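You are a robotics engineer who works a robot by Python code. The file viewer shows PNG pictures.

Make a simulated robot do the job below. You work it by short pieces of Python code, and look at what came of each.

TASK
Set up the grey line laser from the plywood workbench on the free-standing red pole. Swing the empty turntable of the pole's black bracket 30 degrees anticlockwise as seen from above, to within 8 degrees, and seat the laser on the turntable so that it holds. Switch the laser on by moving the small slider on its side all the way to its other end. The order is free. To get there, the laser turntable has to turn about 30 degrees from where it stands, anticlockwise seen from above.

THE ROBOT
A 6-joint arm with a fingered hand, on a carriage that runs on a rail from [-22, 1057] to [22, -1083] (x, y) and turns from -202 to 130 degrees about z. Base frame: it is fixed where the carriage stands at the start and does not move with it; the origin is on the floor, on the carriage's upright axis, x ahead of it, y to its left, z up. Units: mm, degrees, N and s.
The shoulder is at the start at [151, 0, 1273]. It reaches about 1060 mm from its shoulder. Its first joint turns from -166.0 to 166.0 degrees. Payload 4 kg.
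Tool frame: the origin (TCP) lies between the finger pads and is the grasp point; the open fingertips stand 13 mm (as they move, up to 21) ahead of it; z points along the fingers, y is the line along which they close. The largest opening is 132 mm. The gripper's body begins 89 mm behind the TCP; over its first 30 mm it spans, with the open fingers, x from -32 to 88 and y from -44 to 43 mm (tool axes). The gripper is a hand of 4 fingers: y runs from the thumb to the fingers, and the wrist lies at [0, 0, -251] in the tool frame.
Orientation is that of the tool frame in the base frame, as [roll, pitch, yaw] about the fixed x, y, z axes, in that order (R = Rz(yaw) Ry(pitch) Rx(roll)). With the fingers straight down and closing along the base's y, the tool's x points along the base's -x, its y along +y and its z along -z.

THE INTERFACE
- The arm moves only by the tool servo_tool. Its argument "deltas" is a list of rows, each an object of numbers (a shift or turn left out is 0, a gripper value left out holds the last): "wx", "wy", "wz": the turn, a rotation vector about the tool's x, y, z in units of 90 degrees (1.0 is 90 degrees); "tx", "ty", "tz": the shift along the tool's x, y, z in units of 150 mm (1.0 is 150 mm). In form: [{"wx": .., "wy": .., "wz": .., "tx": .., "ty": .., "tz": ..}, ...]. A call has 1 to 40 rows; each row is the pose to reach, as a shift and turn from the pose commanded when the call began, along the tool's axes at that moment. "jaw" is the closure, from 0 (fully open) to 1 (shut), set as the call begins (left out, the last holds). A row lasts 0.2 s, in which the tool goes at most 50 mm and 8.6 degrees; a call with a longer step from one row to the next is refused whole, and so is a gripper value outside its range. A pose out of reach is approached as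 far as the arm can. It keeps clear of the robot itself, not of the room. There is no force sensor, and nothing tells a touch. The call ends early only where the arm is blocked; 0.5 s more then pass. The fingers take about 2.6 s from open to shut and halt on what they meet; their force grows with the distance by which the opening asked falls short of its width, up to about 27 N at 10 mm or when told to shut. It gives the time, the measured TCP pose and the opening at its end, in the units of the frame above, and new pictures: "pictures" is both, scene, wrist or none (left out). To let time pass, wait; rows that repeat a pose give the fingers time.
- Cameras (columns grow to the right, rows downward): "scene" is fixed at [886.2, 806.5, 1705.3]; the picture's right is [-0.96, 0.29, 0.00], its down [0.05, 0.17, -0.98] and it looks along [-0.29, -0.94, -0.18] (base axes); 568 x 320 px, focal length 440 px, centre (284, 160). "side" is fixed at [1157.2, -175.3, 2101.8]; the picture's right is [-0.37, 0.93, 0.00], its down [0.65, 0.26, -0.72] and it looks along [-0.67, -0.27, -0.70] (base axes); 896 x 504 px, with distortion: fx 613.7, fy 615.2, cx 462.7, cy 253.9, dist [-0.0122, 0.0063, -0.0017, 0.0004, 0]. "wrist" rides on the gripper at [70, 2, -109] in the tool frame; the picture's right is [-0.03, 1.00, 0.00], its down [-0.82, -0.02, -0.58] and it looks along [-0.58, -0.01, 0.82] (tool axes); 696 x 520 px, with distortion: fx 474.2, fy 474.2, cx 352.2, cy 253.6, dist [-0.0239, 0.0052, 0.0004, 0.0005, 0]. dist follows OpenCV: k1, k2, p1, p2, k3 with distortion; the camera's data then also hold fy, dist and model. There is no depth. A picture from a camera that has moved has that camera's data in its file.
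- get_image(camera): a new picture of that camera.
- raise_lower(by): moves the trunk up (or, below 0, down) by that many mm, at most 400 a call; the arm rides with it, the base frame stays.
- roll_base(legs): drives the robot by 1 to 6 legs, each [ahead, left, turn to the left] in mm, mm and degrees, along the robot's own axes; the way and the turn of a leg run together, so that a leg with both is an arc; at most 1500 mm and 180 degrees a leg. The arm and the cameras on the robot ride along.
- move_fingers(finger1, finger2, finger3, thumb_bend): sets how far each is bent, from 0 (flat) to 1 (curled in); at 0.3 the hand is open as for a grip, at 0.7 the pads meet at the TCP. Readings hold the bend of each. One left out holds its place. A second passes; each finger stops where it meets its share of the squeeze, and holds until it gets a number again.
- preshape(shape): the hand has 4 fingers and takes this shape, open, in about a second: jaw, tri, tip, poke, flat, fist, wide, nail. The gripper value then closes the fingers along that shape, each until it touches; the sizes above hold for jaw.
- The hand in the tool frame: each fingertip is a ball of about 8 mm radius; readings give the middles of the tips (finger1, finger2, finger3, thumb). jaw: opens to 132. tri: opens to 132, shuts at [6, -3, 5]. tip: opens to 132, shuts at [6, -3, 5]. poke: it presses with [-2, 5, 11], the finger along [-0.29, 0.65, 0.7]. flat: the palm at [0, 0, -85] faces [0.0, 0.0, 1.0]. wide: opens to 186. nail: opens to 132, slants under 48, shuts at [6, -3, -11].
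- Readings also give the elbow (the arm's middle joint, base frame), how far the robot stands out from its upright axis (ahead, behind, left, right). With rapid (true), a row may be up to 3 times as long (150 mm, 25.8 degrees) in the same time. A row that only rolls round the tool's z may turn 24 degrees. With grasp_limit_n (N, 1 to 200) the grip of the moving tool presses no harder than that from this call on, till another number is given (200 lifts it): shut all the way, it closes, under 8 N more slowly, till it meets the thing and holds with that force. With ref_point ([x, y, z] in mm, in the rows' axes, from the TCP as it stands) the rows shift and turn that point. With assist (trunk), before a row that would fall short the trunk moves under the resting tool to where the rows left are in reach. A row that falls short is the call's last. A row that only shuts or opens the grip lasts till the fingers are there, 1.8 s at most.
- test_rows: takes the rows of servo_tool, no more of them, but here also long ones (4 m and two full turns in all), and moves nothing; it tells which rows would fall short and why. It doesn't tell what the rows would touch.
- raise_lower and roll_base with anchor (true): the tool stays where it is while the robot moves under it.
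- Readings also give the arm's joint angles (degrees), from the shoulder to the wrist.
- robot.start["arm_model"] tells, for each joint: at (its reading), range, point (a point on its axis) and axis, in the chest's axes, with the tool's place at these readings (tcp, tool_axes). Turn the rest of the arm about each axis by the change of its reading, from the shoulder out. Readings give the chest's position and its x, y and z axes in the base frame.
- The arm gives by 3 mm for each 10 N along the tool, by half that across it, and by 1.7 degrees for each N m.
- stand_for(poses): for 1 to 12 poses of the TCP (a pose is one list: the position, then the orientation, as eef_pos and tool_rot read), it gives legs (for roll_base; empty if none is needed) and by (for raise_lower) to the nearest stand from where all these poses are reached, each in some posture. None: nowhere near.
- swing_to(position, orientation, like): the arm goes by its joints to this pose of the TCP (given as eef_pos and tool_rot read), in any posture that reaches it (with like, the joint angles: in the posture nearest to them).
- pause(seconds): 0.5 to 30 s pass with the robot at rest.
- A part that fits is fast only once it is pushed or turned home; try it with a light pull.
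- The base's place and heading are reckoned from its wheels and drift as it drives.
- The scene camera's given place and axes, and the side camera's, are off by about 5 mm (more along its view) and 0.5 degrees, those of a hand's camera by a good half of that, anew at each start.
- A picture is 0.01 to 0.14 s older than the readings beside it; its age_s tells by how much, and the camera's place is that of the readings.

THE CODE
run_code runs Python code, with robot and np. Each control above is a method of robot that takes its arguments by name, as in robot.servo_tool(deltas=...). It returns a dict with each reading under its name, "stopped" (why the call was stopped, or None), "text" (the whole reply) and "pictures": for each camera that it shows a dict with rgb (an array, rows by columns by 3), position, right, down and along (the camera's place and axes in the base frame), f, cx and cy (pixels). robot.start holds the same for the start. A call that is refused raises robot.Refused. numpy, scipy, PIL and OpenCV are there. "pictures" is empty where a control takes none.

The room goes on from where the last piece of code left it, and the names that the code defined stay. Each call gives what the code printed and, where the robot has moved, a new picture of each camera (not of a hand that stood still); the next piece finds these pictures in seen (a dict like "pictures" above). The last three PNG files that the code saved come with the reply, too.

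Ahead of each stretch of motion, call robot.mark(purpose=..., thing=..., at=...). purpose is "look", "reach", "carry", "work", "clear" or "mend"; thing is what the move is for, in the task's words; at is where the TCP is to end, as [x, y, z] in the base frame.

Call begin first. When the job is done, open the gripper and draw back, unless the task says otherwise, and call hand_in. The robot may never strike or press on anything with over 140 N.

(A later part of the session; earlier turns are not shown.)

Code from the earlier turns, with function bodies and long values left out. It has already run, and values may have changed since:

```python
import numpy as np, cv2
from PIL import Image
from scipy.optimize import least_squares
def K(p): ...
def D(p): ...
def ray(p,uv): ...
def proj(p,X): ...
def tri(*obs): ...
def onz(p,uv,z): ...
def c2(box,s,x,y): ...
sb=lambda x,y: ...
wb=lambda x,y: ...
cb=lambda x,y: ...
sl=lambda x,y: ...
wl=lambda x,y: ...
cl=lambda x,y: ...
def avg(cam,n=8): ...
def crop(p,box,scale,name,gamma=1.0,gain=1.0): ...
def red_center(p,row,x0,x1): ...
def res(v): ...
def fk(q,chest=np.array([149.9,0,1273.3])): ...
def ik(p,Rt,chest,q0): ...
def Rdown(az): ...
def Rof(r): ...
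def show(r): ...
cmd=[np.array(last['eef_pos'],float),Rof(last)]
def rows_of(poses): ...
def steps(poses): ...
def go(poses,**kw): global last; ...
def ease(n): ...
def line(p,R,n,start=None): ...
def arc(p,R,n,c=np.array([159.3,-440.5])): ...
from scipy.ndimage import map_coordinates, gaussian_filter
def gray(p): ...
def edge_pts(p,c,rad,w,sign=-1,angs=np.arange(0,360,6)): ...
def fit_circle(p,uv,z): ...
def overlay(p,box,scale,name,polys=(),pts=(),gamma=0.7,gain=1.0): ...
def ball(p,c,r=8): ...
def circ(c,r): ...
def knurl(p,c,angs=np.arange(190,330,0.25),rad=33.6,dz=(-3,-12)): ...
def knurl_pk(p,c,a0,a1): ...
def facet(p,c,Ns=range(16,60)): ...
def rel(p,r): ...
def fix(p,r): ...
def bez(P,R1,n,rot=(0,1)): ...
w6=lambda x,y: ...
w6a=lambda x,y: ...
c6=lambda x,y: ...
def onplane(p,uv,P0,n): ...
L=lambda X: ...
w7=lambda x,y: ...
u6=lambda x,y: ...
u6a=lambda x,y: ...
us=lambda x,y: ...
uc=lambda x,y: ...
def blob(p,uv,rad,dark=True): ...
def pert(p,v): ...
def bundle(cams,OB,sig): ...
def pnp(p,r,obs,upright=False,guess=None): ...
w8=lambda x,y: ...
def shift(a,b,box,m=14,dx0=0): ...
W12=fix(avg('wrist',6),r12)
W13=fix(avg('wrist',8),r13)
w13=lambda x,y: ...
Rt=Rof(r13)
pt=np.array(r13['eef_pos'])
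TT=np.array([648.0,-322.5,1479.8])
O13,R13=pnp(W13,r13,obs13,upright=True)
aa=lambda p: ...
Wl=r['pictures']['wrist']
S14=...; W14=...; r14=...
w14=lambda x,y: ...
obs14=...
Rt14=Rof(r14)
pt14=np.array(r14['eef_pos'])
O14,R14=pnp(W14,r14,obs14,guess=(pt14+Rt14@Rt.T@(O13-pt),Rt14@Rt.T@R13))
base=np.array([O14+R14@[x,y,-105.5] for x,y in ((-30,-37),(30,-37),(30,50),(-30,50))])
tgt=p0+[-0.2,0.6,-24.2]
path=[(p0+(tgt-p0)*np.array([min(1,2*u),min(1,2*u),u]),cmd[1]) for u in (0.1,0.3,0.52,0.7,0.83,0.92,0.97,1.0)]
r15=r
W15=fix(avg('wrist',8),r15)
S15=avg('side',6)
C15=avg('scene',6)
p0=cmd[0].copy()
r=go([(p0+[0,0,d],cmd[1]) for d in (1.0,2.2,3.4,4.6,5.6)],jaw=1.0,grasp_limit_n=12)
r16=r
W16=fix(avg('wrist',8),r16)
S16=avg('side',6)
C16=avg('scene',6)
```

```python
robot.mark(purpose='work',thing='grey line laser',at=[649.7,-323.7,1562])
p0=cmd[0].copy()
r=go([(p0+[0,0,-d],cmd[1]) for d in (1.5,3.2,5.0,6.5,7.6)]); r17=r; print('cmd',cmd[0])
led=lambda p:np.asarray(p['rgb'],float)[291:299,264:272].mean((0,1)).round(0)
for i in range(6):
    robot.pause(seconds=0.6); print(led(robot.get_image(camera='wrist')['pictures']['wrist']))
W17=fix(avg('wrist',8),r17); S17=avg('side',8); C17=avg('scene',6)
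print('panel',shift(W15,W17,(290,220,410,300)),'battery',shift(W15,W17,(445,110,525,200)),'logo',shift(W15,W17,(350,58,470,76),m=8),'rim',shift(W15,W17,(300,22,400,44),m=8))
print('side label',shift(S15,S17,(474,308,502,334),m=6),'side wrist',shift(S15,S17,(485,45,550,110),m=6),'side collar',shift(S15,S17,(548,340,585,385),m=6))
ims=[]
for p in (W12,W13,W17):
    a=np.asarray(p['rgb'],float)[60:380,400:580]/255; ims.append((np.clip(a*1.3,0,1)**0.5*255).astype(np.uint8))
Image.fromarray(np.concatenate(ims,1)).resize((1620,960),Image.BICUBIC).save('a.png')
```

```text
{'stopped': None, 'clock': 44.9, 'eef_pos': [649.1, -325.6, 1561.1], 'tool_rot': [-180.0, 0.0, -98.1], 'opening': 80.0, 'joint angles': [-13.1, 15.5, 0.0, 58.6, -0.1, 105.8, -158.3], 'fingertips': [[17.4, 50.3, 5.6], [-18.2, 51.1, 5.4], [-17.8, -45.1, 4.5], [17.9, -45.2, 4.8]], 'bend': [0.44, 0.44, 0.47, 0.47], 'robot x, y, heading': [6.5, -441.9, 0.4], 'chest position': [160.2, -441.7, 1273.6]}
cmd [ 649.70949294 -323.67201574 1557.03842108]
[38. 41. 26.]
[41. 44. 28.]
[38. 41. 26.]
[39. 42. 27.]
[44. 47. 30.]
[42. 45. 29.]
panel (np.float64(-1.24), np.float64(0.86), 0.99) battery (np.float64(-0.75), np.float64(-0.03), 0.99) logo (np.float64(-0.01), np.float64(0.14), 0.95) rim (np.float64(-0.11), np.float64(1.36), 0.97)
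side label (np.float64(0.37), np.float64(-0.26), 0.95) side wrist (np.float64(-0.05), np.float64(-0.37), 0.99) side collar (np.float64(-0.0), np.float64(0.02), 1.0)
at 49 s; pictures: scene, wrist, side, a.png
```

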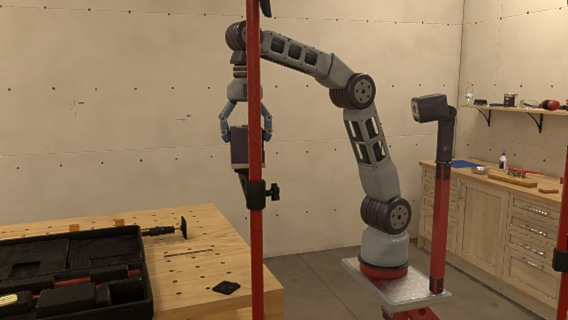

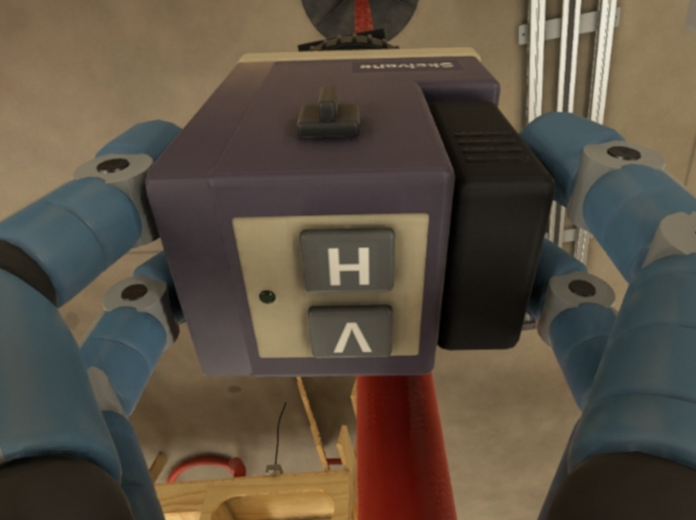

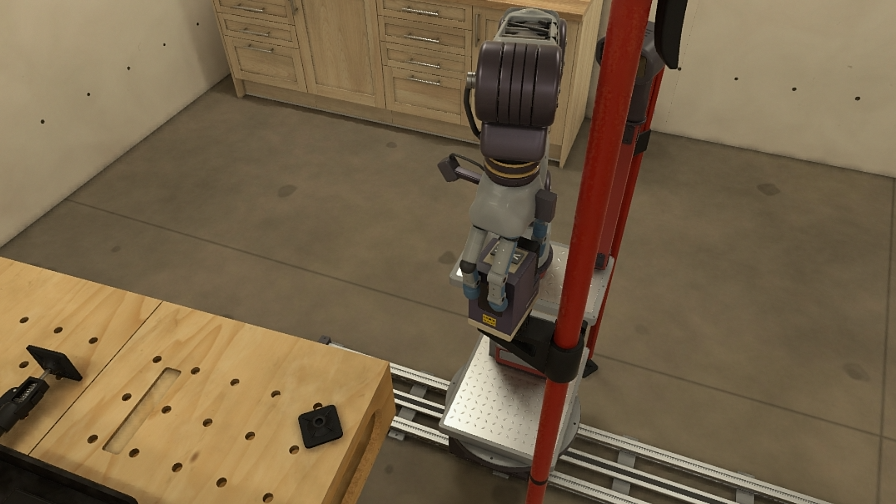

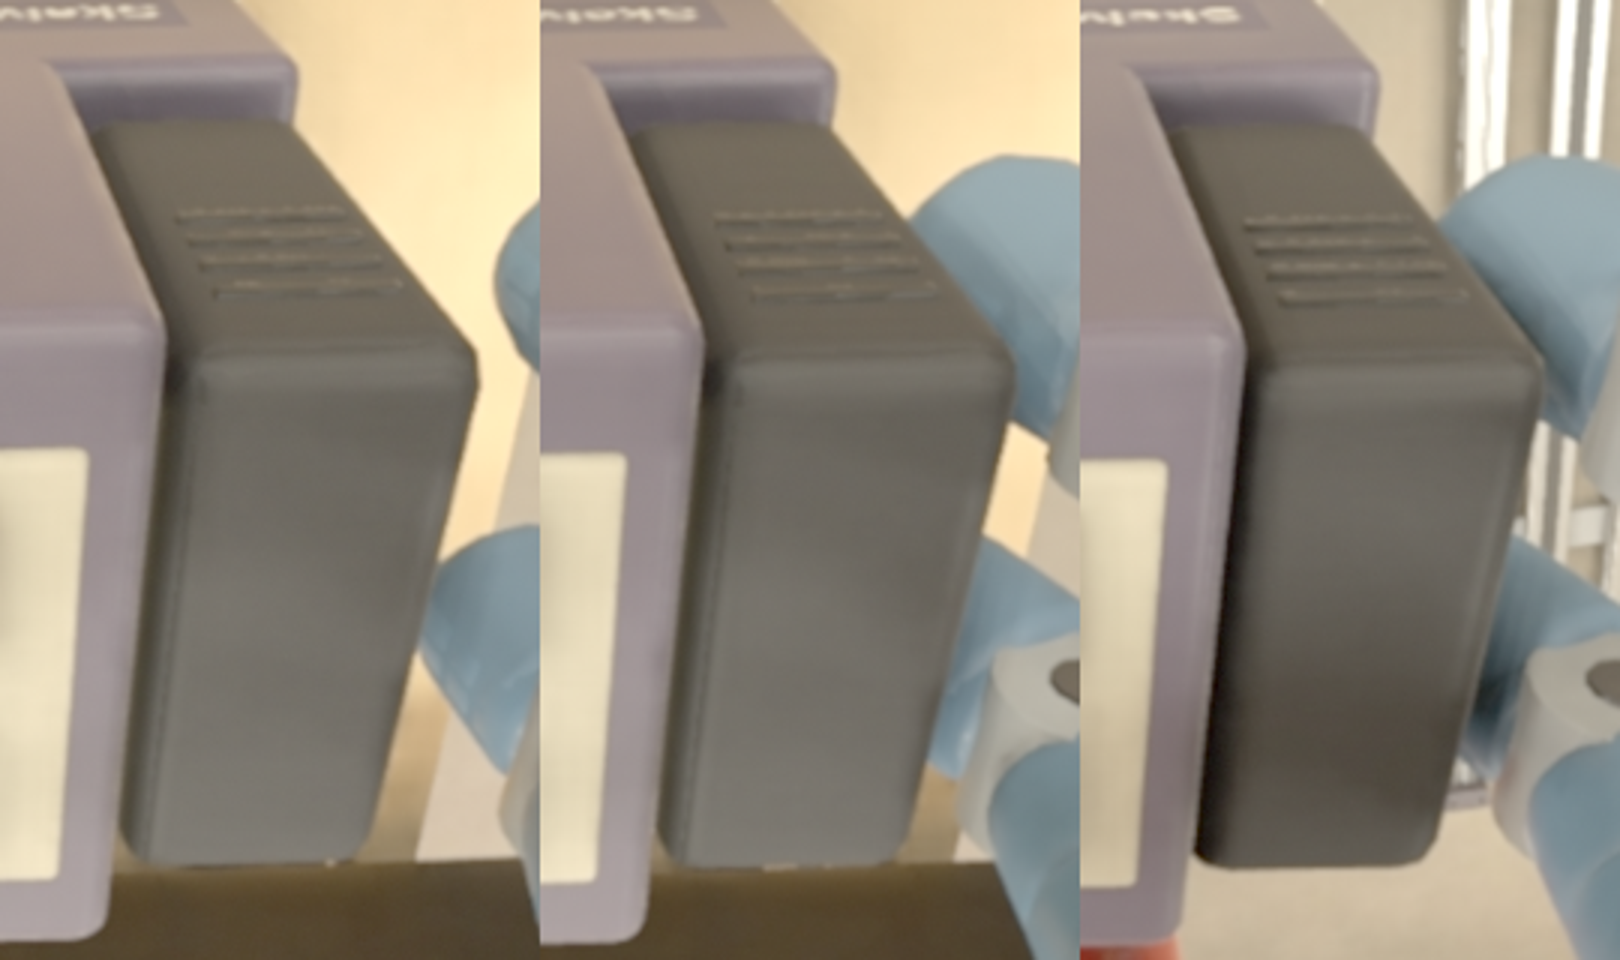

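```python
a=shift(S16,S14,(474,306,502,332),m=14); b=shift(S16,S14,(485,42,550,107),m=24); print(a,b)
kl=-a[1]/(1583.24-1564.64); kw=-b[1]/(1583.24-1564.64); print('px/mm',kl,kw,'gap in pull 1',2.05/kl)
z_off=1564.64-2.05/kl; print('lift-off command',z_off)
robot.mark(purpose='work',thing='grey line laser',at=[649.7,-323.7,1562])
p0=cmd[0].copy(); dz=z_off+1.3-p0[2]
r=go([(p0+[0,0,dz*u],cmd[1]) for u in (0.25,0.55,0.8,0.93,1.0)]); r18=r; print('cmd',cmd[0])
W18=fix(avg('wrist',8),r18); S18=avg('side',8); C18=avg('scene',8)
print('panel',shift(W17,W18,(290,220,410,300)),'battery',shift(W17,W18,(445,110,525,200)),'logo',shift(W17,W18,(350,58,470,76),m=8),'rim',shift(W17,W18,(300,22,400,44),m=8))
print('side label',shift(S17,S18,(474,308,502,334),m=6),'side wrist',shift(S17,S18,(485,45,550,110),m=6),'side collar',shift(S17,S18,(548,340,585,385),m=6))
for nm,Cx in (('15',C15),('16',C16),('18',C18)): print('scene base',nm,shift(C17,Cx,(226,155,246,167),m=4),'hand',shift(C17,Cx,(222,62,246,100),m=4))
```

```text
(np.float64(-1.18), np.float64(-8.95), 0.92) (np.float64(-0.91), np.float64(-18.29), 0.89)
px/mm 0.481182795698927 0.983333333333338 gap in pull 1 4.260335195530706
lift-off command 1560.3796648044695
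{'stopped': None, 'clock': 49.9, 'eef_pos': [648.7, -325.8, 1561.5], 'tool_rot': [179.9, -0.1, -98.1], 'opening': 80.0, 'joint angles': [-13.0, 15.6, 0.0, 58.2, -0.1, 106.2, -158.4], 'fingertips': [[18.1, 50.8, 6.0], [-18.2, 51.1, 5.4], [-17.8, -45.1, 4.5], [17.9, -45.2, 4.8]], 'bend': [0.44, 0.44, 0.47, 0.47], 'robot x, y, heading': [6.5, -441.9, 0.4], 'chest position': [160.5, -441.7, 1273.4]}
cmd [ 649.70949294 -323.67201574 1561.6796648 ]
panel (np.float64(0.25), np.float64(-2.3), 0.99) battery (np.float64(-0.53), np.float64(-1.33), 0.99) logo (np.float64(-0.43), np.float64(0.31), 0.92) rim (np.float64(0.03), np.float64(1.51), 0.97)
side label (np.float64(-0.08), np.float64(-0.03), 0.98) side wrist (np.float64(-1.13), np.float64(-1.3), 0.95) side collar (np.float64(0.01), np.float64(0.02), 1.0)
scene base 15 (np.float64(-0.24), np.float64(0.01), 0.99) hand (np.float64(-0.37), np.float64(-0.12), 0.99)
scene base 16 (np.float64(-0.16), np.float64(-1.51), 0.98) hand (np.float64(-0.46), np.float64(-1.91), 0.99)
scene base 18 (np.float64(-0.06), np.float64(-0.09), 1.0) hand (np.float64(-0.17), np.float64(-0.21), 0.99)
at 50 s; pictures: scene, wrist, side
```

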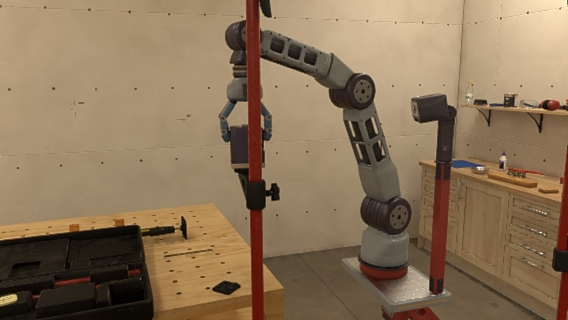

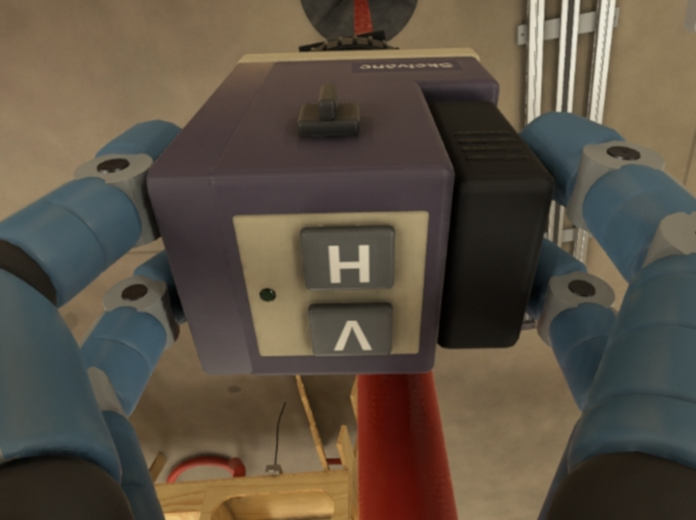

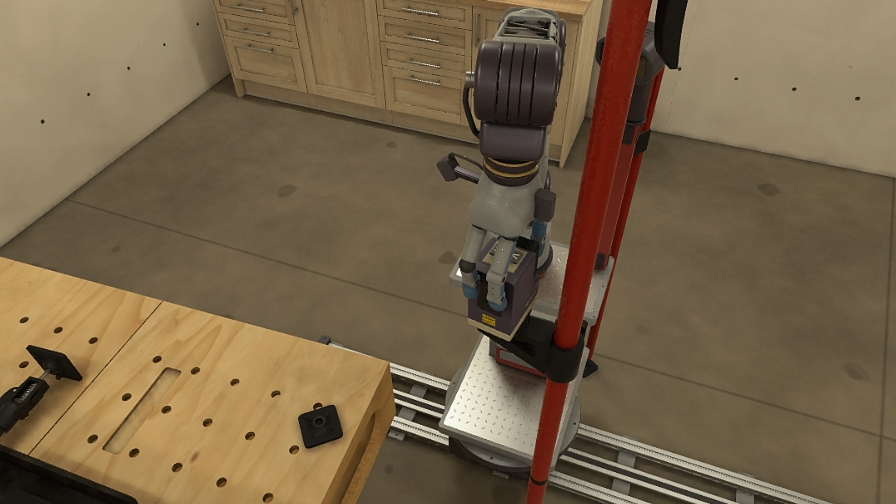

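```python
p0=cmd[0].copy()
r=go([(p0+[0,0,d],cmd[1]) for d in (0.7,1.3)]); r19=r; print('cmd',cmd[0])
W19=fix(avg('wrist',8),r19); S19=avg('side',8); C19=avg('scene',8)
def cmp(Wa,Wb,Sa,Sb,Ca,Cb):
    f=lambda t:tuple(float(x) for x in t)
    print('panel',f(shift(Wa,Wb,(290,220,410,300))),'battery',f(shift(Wa,Wb,(445,110,525,200))),'logo',f(shift(Wa,Wb,(350,58,470,76),m=8)),'rim',f(shift(Wa,Wb,(300,22,400,44),m=8)))
    print('side label',f(shift(Sa,Sb,(474,308,502,334),m=6)),'side wrist',f(shift(Sa,Sb,(485,45,550,110),m=8)),'side collar',f(shift(Sa,Sb,(548,340,585,385),m=6)))
    print('scene base',f(shift(Ca,Cb,(226,155,246,167),m=4)),'hand',f(shift(Ca,Cb,(222,62,246,100),m=4)))
cmp(W17,W19,S17,S19,C17,C19)
```

```text
{'stopped': None, 'clock': 50.6, 'eef_pos': [648.7, -324.7, 1562.3], 'tool_rot': [179.9, 0.0, -98.1], 'opening': 80.0, 'joint angles': [-13.0, 15.7, 0.0, 57.9, 0.0, 106.3, -158.4], 'fingertips': [[18.1, 50.8, 6.0], [-18.2, 51.1, 5.4], [-17.8, -45.1, 4.5], [17.9, -45.2, 4.8]], 'bend': [0.44, 0.44, 0.47, 0.47], 'robot x, y, heading': [6.5, -441.9, 0.4], 'chest position': [160.5, -441.7, 1273.5]}
cmd [ 649.70949294 -323.67201574 1562.9796648 ]
panel (0.25, -2.31, 0.99) battery (-0.53, -1.32, 0.99) logo (-0.42, 0.3, 0.92) rim (0.45, 0.81, 0.98)
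side label (0.02, -0.08, 0.97) side wrist (-1.17, -2.08, 0.94) side collar (0.01, 0.02, 1.0)
scene base (-0.27, -0.55, 0.98) hand (-0.46, -0.61, 0.97)
at 51 s; pictures: scene, wrist, side
```

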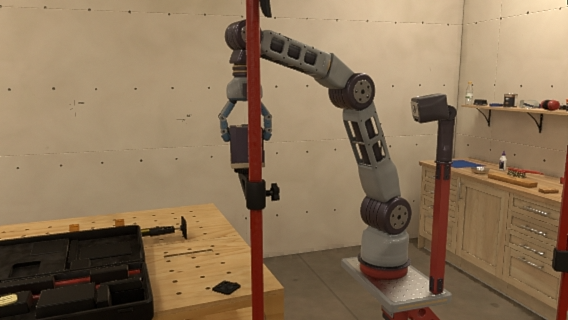

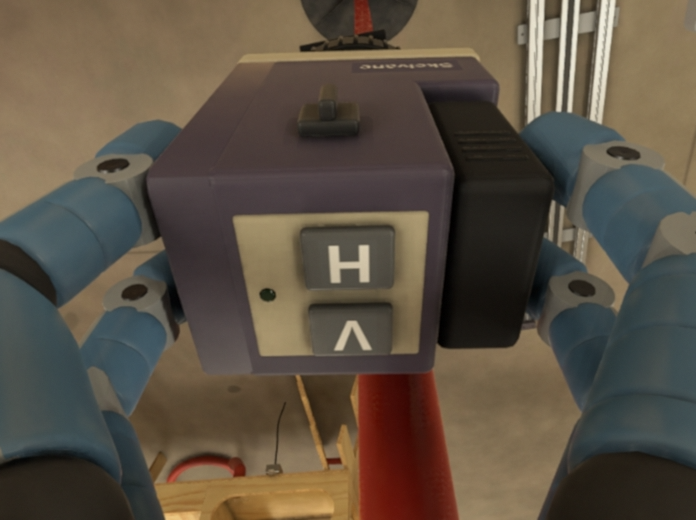

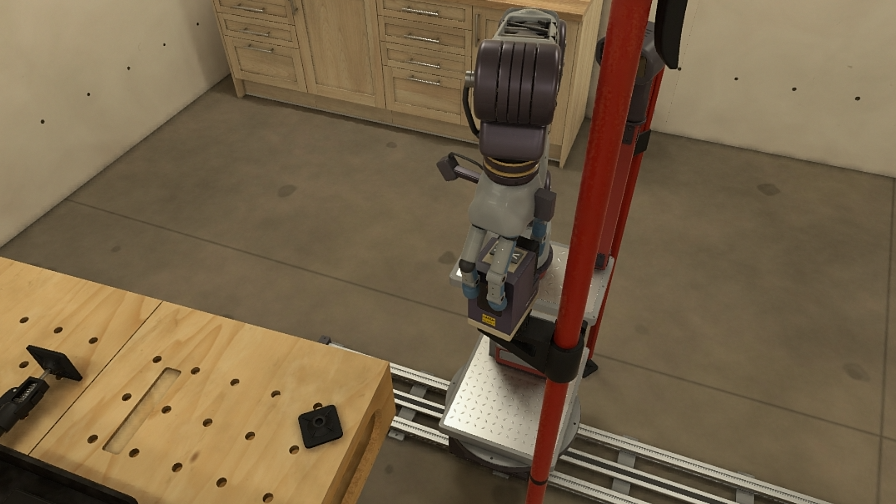

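```python
robot.mark(purpose='mend',thing='grey line laser',at=[650.6,-323.5,1562])
p0=cmd[0].copy(); xy=np.array([650.6,-323.5])
zs=[1567,1575,1583,1586,1583,1576,1569,1565,1563.4]
path=[(np.r_[p0[:2]+(xy-p0[:2])*min(1,(i+1)/4),z],cmd[1]) for i,z in enumerate(zs)]
r=go(path); r20=r
W20=fix(avg('wrist',8),r20); S20=avg('side',8); C20=avg('scene',8)
cmp(W17,W20,S17,S20,C17,C20)
crop(W20,(220,0,500,110),5,'a.png',0.6)
```

```text
{'stopped': None, 'clock': 52.8, 'eef_pos': [650.7, -324.5, 1562.7], 'tool_rot': [179.9, 0.0, -98.1], 'opening': 80.0, 'joint angles': [-13.0, 16.1, 0.0, 57.4, 0.0, 106.6, -158.4], 'fingertips': [[18.1, 50.8, 6.0], [-18.2, 51.1, 5.4], [-17.8, -45.1, 4.5], [17.9, -45.2, 4.8]], 'bend': [0.44, 0.44, 0.47, 0.47], 'robot x, y, heading': [6.5, -441.9, 0.4], 'chest position': [160.5, -441.7, 1273.5]}
panel (0.26, -2.4, 0.99) battery (-0.51, -1.36, 0.99) logo (-0.45, 0.21, 0.95) rim (0.78, -2.07, 0.9)
side label (-0.28, 0.18, 0.96) side wrist (-0.26, -2.81, 0.9) side collar (0.01, 0.02, 1.0)
scene base (-0.73, -0.88, 0.99) hand (-0.95, -1.04, 1.0)
at 53 s; pictures: scene, wrist, side, a.png
```

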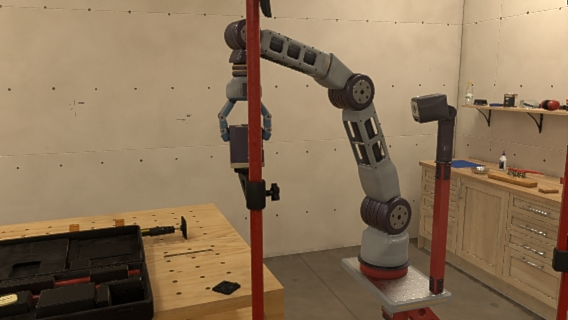

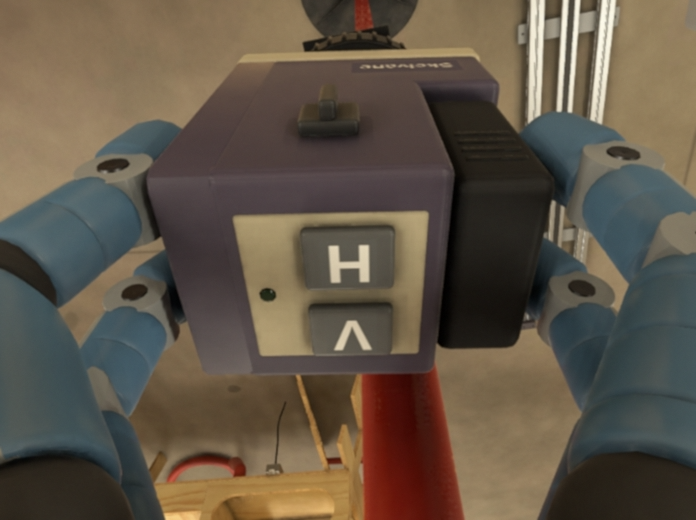

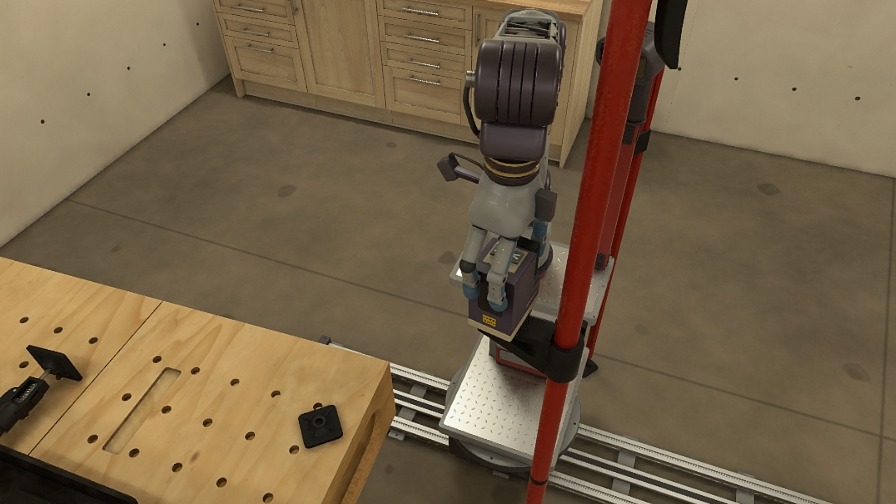

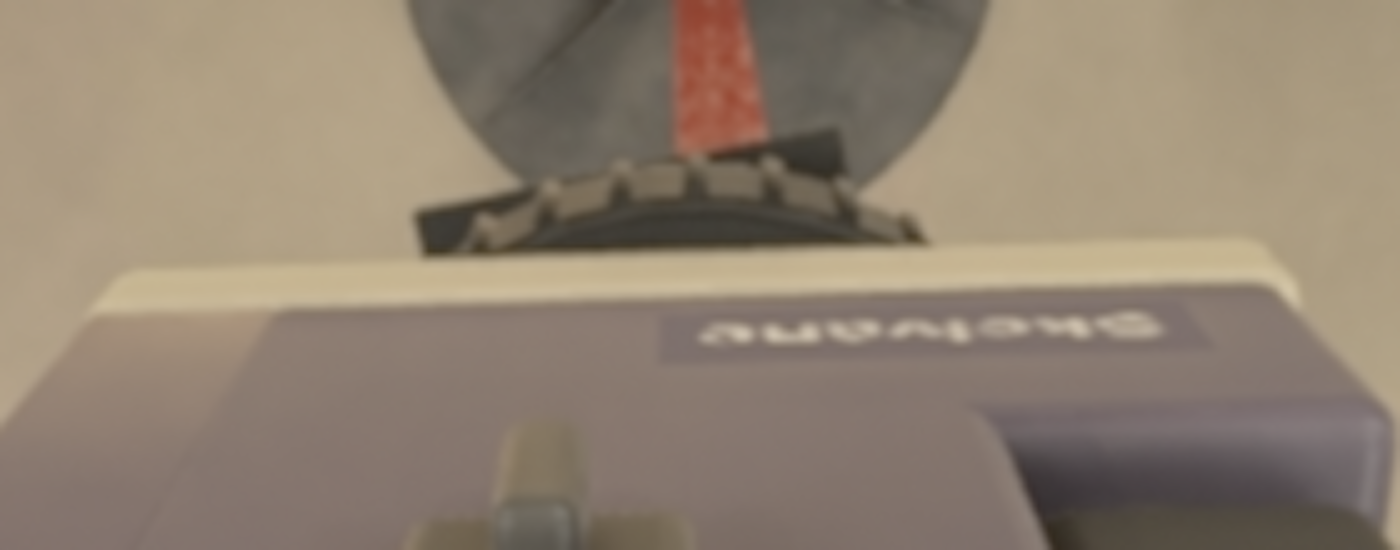

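```python
robot.mark(purpose='work',thing='grey line laser',at=[650.6,-323.5,1560])
path=[(np.r_[xy,z],cmd[1]) for z in (1562.3,1561,1559.4,1557.6,1555.8,1554.2,1553,1552.4)]
r=go(path,jaw=1.0,grasp_limit_n=18); r21=r
W21=fix(avg('wrist',8),r21); S21=avg('side',8); C21=avg('scene',8)
cmp(W17,W21,S17,S21,C17,C21); print(led(W21))
crop(W21,(120,0,600,400),3,'a.png',0.6)
```

```text
{'stopped': None, 'clock': 54.4, 'eef_pos': [651.0, -323.0, 1560.9], 'tool_rot': [-179.5, 0.1, -98.1], 'opening': 78.4, 'joint angles': [-13.1, 15.6, 0.0, 58.5, -0.2, 105.5, -158.3], 'fingertips': [[18.4, 49.3, 5.3], [-18.0, 50.1, 4.6], [-17.8, -45.1, 4.5], [19.2, -46.1, 6.3]], 'bend': [0.45, 0.45, 0.47, 0.47], 'robot x, y, heading': [6.5, -441.9, 0.4], 'chest position': [160.1, -441.8, 1273.6]}
panel (-2.43, 2.13, 0.99) battery (-1.09, 0.95, 0.97) logo (-0.08, 0.71, 0.93) rim (3.77, -1.37, 0.97)
side label (0.16, 0.86, 0.96) side wrist (0.13, 1.19, 0.95) side collar (-0.0, -0.0, 1.0)
scene base (-0.69, -0.07, 0.99) hand (-0.18, -0.01, 1.0)
[60. 57. 39.]
at 54 s; pictures: scene, wrist, side, a.png
```

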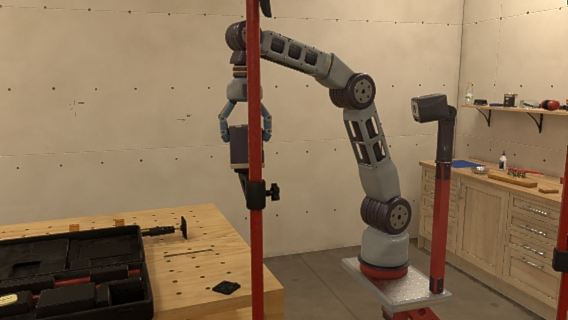

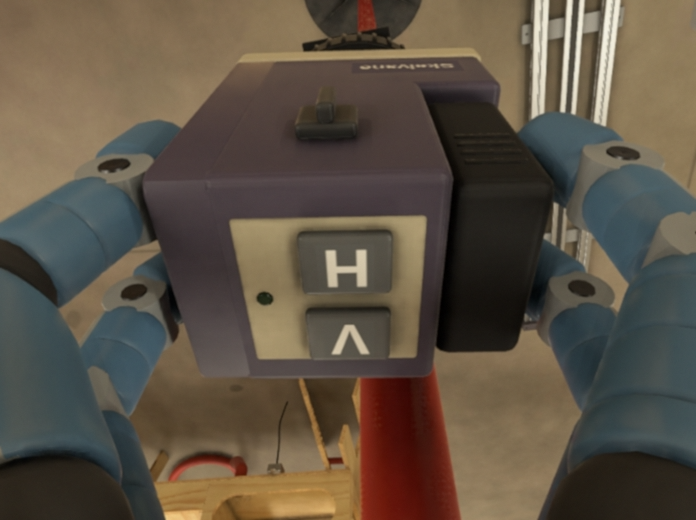

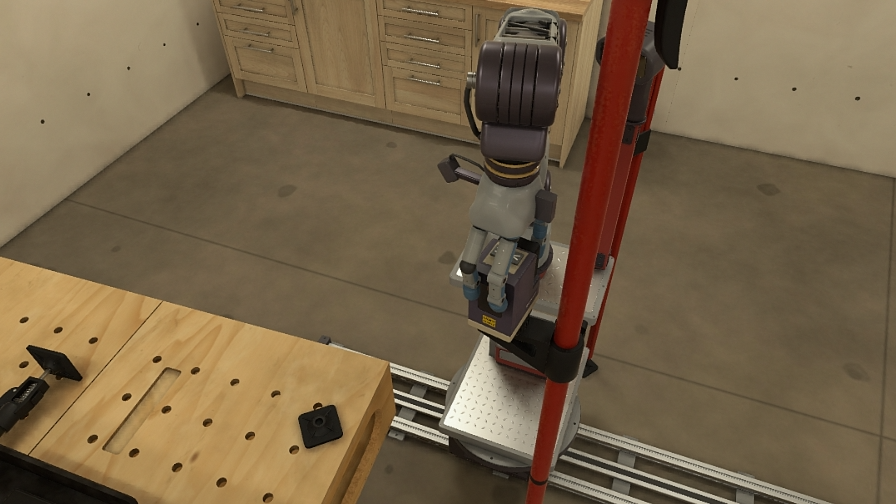

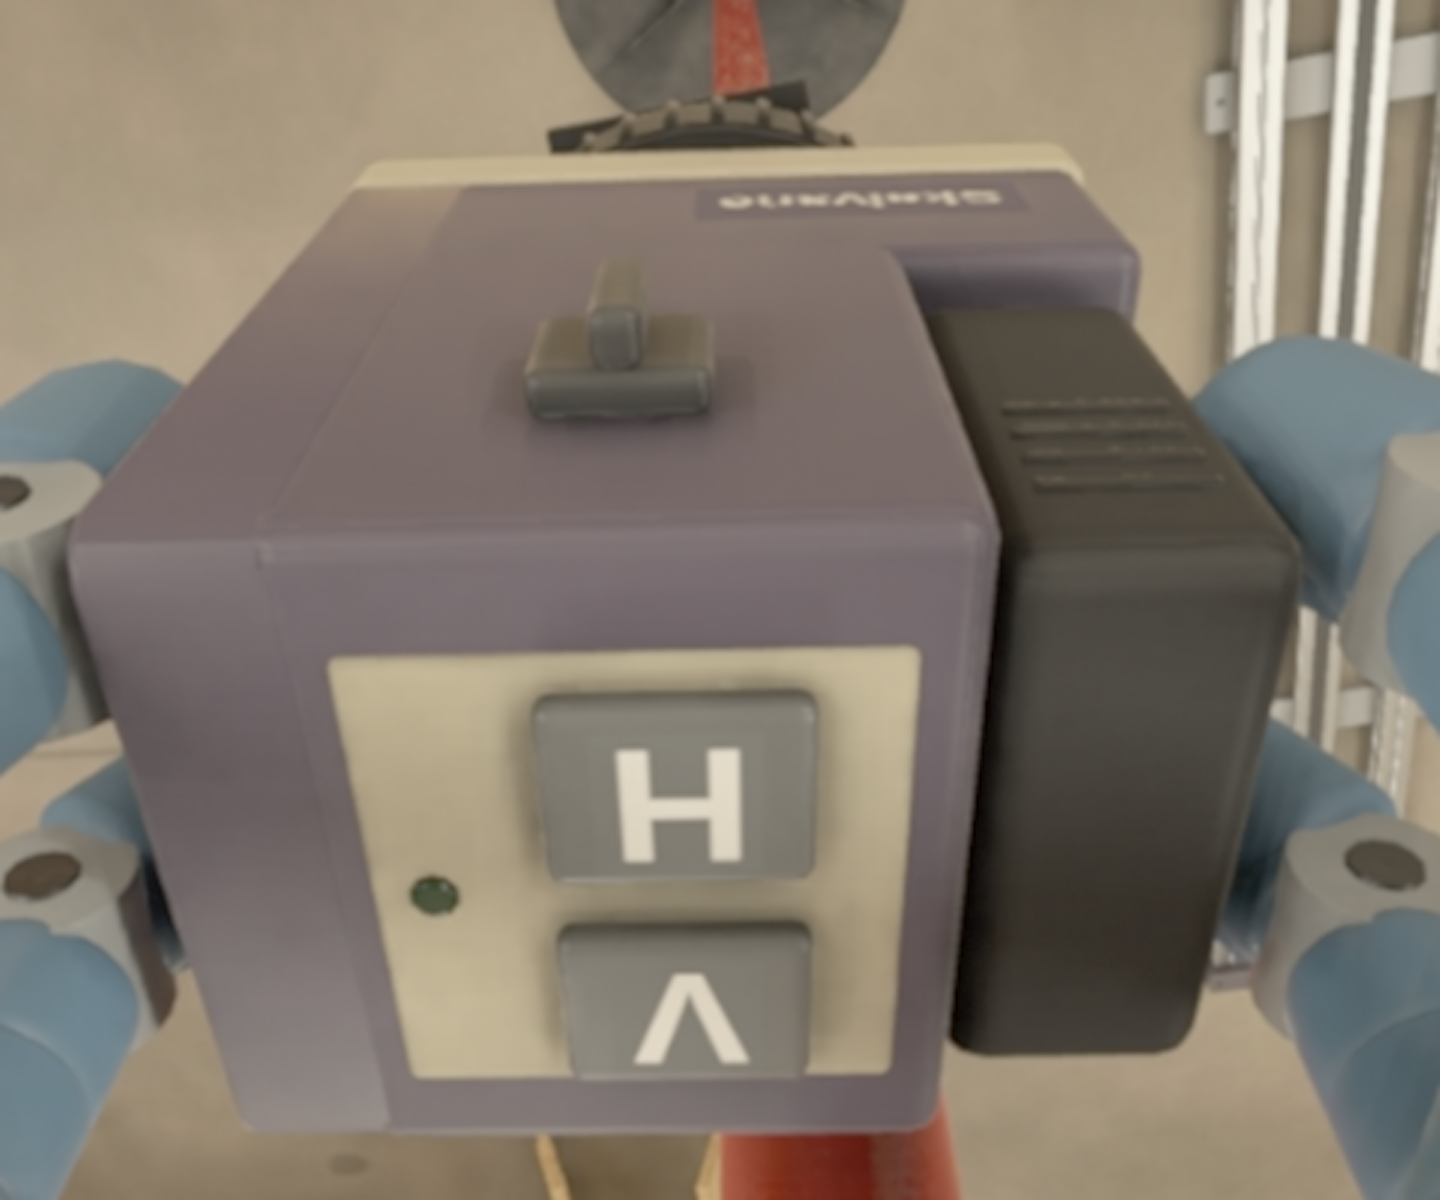

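```python
robot.mark(purpose='work',thing='grey line laser',at=[650.6,-323.5,1562])
path=[(np.r_[xy,z],cmd[1]) for z in (1554,1556.5,1559,1561,1562.2,1562.7)]
r=go(path); r22=r
W22=fix(avg('wrist',8),r22); S22=avg('side',8); C22=avg('scene',8)
cmp(W21,W22,S21,S22,C21,C22); cmp(W20,W22,S20,S22,C20,C22); print(led(W22))
```

```text
{'stopped': None, 'clock': 55.7, 'eef_pos': [650.0, -324.3, 1560.2], 'tool_rot': [-179.9, -0.1, -98.2], 'opening': 78.7, 'joint angles': [-13.1, 15.8, 0.0, 58.0, -0.1, 106.2, -158.4], 'fingertips': [[18.7, 49.7, 6.3], [-18.0, 50.1, 4.6], [-17.8, -45.1, 4.5], [19.2, -46.1, 6.3]], 'bend': [0.45, 0.45, 0.47, 0.47], 'robot x, y, heading': [6.5, -441.9, 0.4], 'chest position': [160.6, -441.5, 1273.4]}
panel (1.0, -3.4, 0.99) battery (-0.6, -1.49, 0.98) logo (-0.93, -0.73, 0.94) rim (-1.61, 0.03, 0.98)
side label (-0.01, 0.0, 1.0) side wrist (-0.09, -1.08, 0.97) side collar (0.01, 0.02, 1.0)
scene base (-0.02, -0.01, 1.0) hand (-0.42, -0.38, 0.97)
panel (-1.72, 1.09, 0.99) battery (-1.08, 0.72, 0.98) logo (-0.57, -0.26, 0.94) rim (-0.38, 0.99, 0.98)
side label (0.45, 0.67, 0.93) side wrist (0.78, -0.17, 0.93) side collar (-0.01, 0.0, 1.0)
scene base (0.01, 0.7, 0.99) hand (0.22, 0.58, 0.98)
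[41. 45. 29.]
at 56 s; pictures: scene, wrist, side
```

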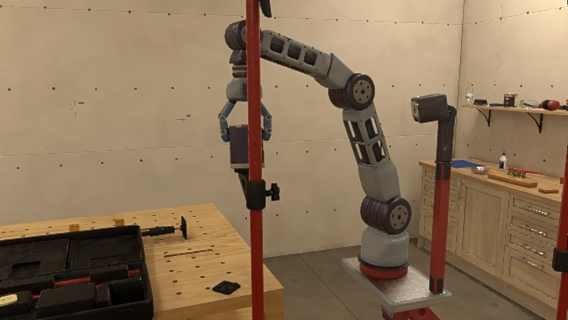

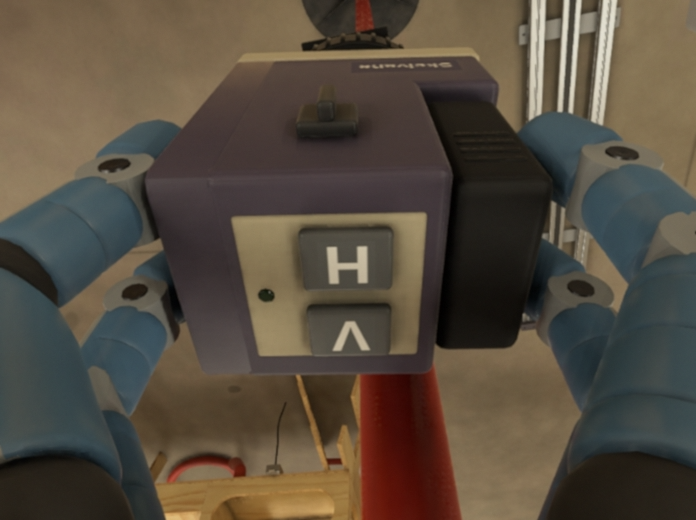

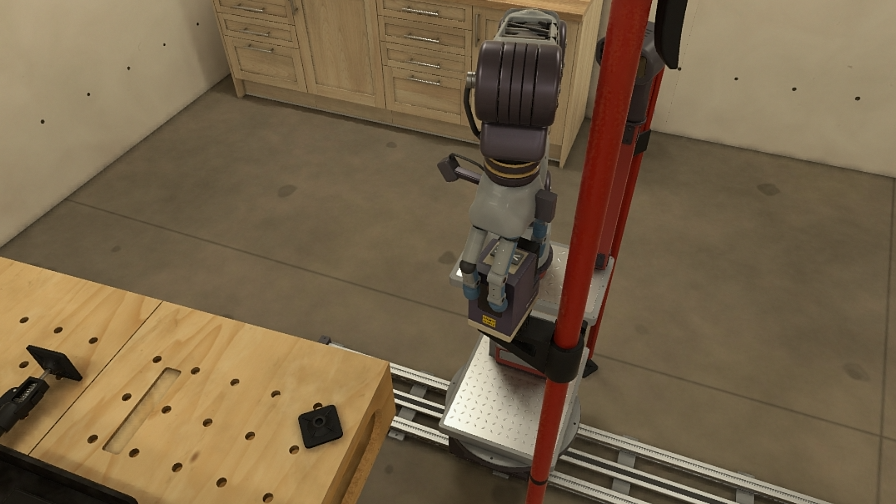

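```python
def ecc(a,b,box,guess=(0,0)):
    A=gaussian_filter(gray(a),0.8);B=gaussian_filter(gray(b),0.8)
    yy,xx=np.mgrid[box[1]:box[3],box[0]:box[2]].astype(float); T=A[box[1]:box[3],box[0]:box[2]]
    f=lambda v:(map_coordinates(B,[yy+v[1],xx+v[0]],order=3)*v[2]+v[3]-T).ravel()
    best=min((least_squares(f,[guess[0]+gx,guess[1]+gy,1,0],loss='soft_l1',f_scale=2,diff_step=None,max_nfev=25) for gx,gy in ((0.01,0.01),(0.01,-2))),key=lambda r:r.cost)
    return best.x[:2].round(2)
def cut(p,box,m=14):
    return {'rgb':p['rgb'][box[1]-m:box[3]+m,box[0]-m:box[2]+m]},(m,m,m+box[2]-box[0],m+box[3]-box[1])
def e2(a,b,box):
    A,bx=cut(a,box);B,_=cut(b,box); return ecc(A,B,bx)
names=['15','16','17','18','19','20','21','22']; cz=[1559.0,1564.64,1557.04,1561.68,1562.98,1563.4,1552.4,1562.7]
SS=[S15,S16,S17,S18,S19,S20,S21,S22];CC=[C15,C16,C17,C18,C19,C20,C21,C22];WW=[W15,W16,W17,W18,W19,W20,W21,W22]
for n,z,Sx,Cx,Wx in zip(names,cz,SS,CC,WW):
    print(n,z,'S hand',e2(S22,Sx,(470,160,530,215)),'S label',e2(S22,Sx,(478,312,500,330)),'C hand',e2(C22,Cx,(228,62,246,102)),'C base',e2(C22,Cx,(229,157,246,167)),'W panel',e2(W22,Wx,(290,220,410,300)),'W logo',e2(W22,Wx,(350,58,470,76)))
```

```text
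15 1559.0 S hand [0.11 0.34] S label [ 0.39 -0.43] C hand [0.24 0.29] C base [0.41 0.1 ] W panel [2.71 0.42] W logo [ 1.08 -0.16]
16 1564.64 S hand [ 0.31 -3.06] S label [ 0.82 -2.35] C hand [ 0.17 -1.43] C base [ 0.54 -1.41] W panel [ 1.74 -1.25] W logo [1.16 0.16]
17 1557.04 S hand [ 0.04 -0.09] S label [ 0.21 -0.83] C hand [0.63 0.48] C base [0.66 0.08] W panel [1.47 1.3 ] W logo [1.05 0.02]
18 1561.68 S hand [-0.89 -0.65] S label [-0.29 -1.05] C hand [0.39 0.18] C base [ 0.58 -0.01] W panel [ 1.71 -1.01] W logo [0.58 0.38]
19 1562.98 S hand [-0.96 -1.02] S label [-0.29 -1.13] C hand [ 0.2  -0.26] C base [ 0.3 -0.4] W panel [ 1.71 -1.01] W logo [0.58 0.37]
20 1563.4 S hand [-0.36 -0.81] S label [ 0.26 -0.59] C hand [-0.22 -0.57] C base [-0.09 -0.72] W panel [ 1.72 -1.1 ] W logo [0.55 0.28]
21 1552.4 S hand [0.06 0.22] S label [-0.01 -0.01] C hand [0.43 0.45] C base [0.01 0.  ] W panel [-0.94  3.41] W logo [0.94 0.67]
22 1562.7 S hand [-0. -0.] S label [0. 0.] C hand [-0. -0.] C base [0. 0.] W panel [-0. -0.] W logo [0. 0.]
at 56 s; pictures: none, as the robot has not moved
```

```python
r=go([(np.r_[xy,z],cmd[1]) for z in (1563.4,1564.0)]); r23=r
W23=fix(avg('wrist',8),r23); S23=avg('side',8); C23=avg('scene',8)
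def rep(Sa,Ca,Wa,Sx,Cx,Wx):
    print('S hand',e2(Sa,Sx,(470,160,530,215)),'S label',e2(Sa,Sx,(478,312,500,330)),'C hand',e2(Ca,Cx,(228,62,246,102)),'C base',e2(Ca,Cx,(229,157,246,167)),'W panel',e2(Wa,Wx,(290,220,410,300)),'W logo',e2(Wa,Wx,(350,58,470,76)),'W batt',e2(Wa,Wx,(445,110,525,200)))
rep(S22,C22,W22,S23,C23,W23); print(led(W23))
```

```text
{'stopped': None, 'clock': 56.2, 'eef_pos': [650.1, -324.2, 1560.3], 'tool_rot': [-179.9, -0.1, -98.2], 'opening': 78.8, 'joint angles': [-13.1, 15.8, 0.0, 57.9, -0.2, 106.2, -158.3], 'fingertips': [[18.7, 49.7, 6.3], [-18.0, 50.1, 4.6], [-17.8, -45.1, 4.5], [19.2, -46.1, 6.3]], 'bend': [0.45, 0.45, 0.47, 0.48], 'robot x, y, heading': [6.5, -441.9, 0.4], 'chest position': [160.5, -441.7, 1273.5]}
S hand [ 0.01 -0.09] S label [-0.  0.] C hand [-0.   -0.04] C base [-0.01 -0.  ] W panel [ 0.5  -0.51] W logo [ 0.27 -0.18] W batt [ 0.35 -0.32]
[39. 44. 29.]
at 56 s; pictures: scene, wrist, side
```

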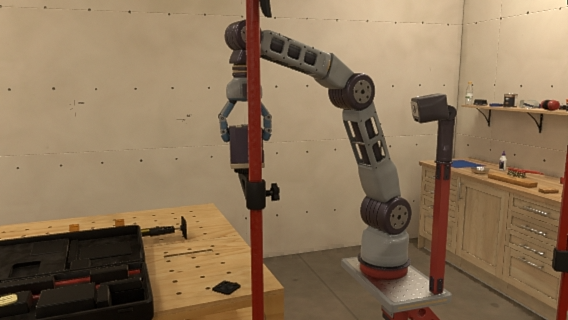

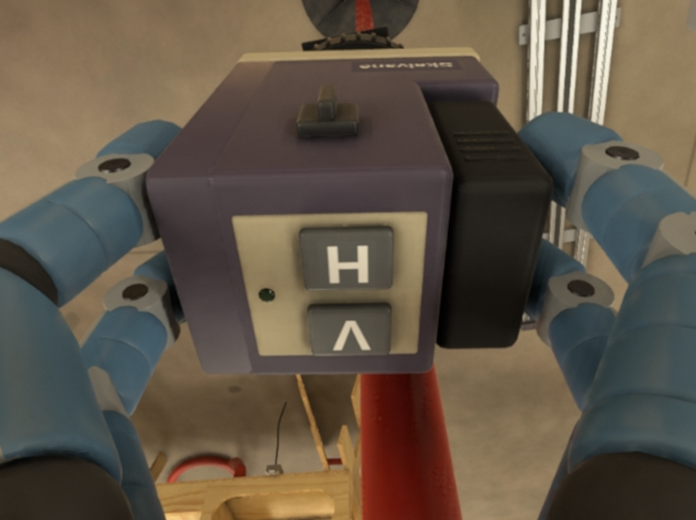

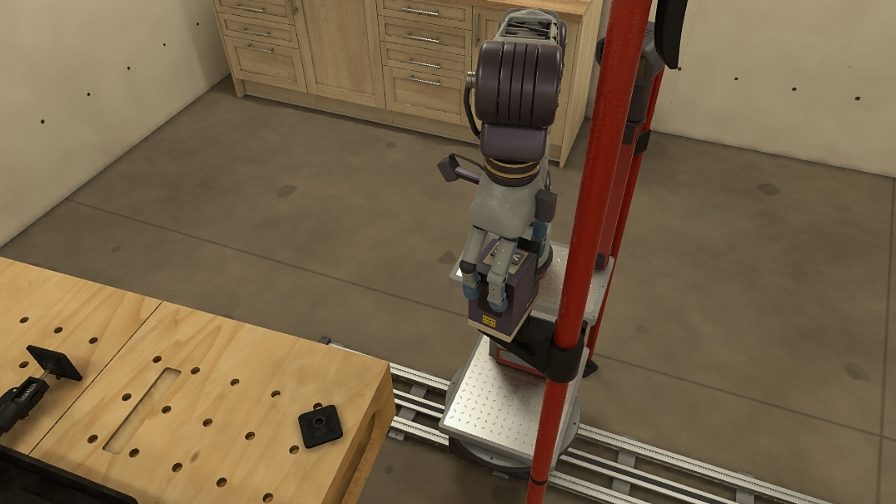

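```python
robot.mark(purpose='clear',thing='grey line laser',at=[650.5,-323.7,1560.5])
r=go([(np.r_[xy,z],cmd[1]) for z in (1562,1560.3)])
r=go([(cmd[0].copy(),cmd[1])],jaw=0.14); r24=r
W24=fix(avg('wrist',10),r24); S24=avg('side',8); C24=avg('scene',8)
rep(S22,C22,W22,S24,C24,W24); print(led(W24))
crop(W24,(120,0,600,400),3,'a.png',0.6)
crop(S24,(440,200,600,360),6,'b.png',0.7)
```

```text
{'stopped': None, 'clock': 56.8, 'eef_pos': [650.0, -324.2, 1559.9], 'tool_rot': [-179.8, -0.1, -98.2], 'opening': 78.7, 'joint angles': [-13.1, 15.7, 0.0, 58.1, -0.1, 106.0, -158.3], 'fingertips': [[18.7, 49.7, 6.3], [-18.0, 50.1, 4.6], [-17.8, -45.1, 4.5], [19.2, -46.1, 6.3]], 'bend': [0.45, 0.45, 0.47, 0.47], 'robot x, y, heading': [6.5, -441.9, 0.4], 'chest position': [160.3, -441.6, 1273.5]}
{'stopped': None, 'clock': 58.5, 'eef_pos': [650.4, -323.5, 1559.7], 'tool_rot': [-180.0, 0.0, -98.2], 'opening': 114.4, 'joint angles': [-13.0, 15.7, 0.0, 58.4, 0.0, 105.8, -158.3], 'fingertips': [[18.0, 65.4, 6.9], [-18.0, 64.5, 4.5], [-18.2, -65.0, 4.6], [18.3, -65.2, 5.5]], 'bend': [0.35, 0.35, 0.36, 0.35], 'robot x, y, heading': [6.5, -441.9, 0.4], 'chest position': [160.3, -441.7, 1273.5]}
S hand [-0.39  1.9 ] S label [0.07 0.05] C hand [-0.04  0.92] C base [-0.01 -0.  ] W panel [0.33 6.31] W logo [0.21 1.2 ] W batt [1.95 2.38]
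[97. 86. 61.]
at 58 s; pictures: scene, wrist, side, a.png, b.png
```

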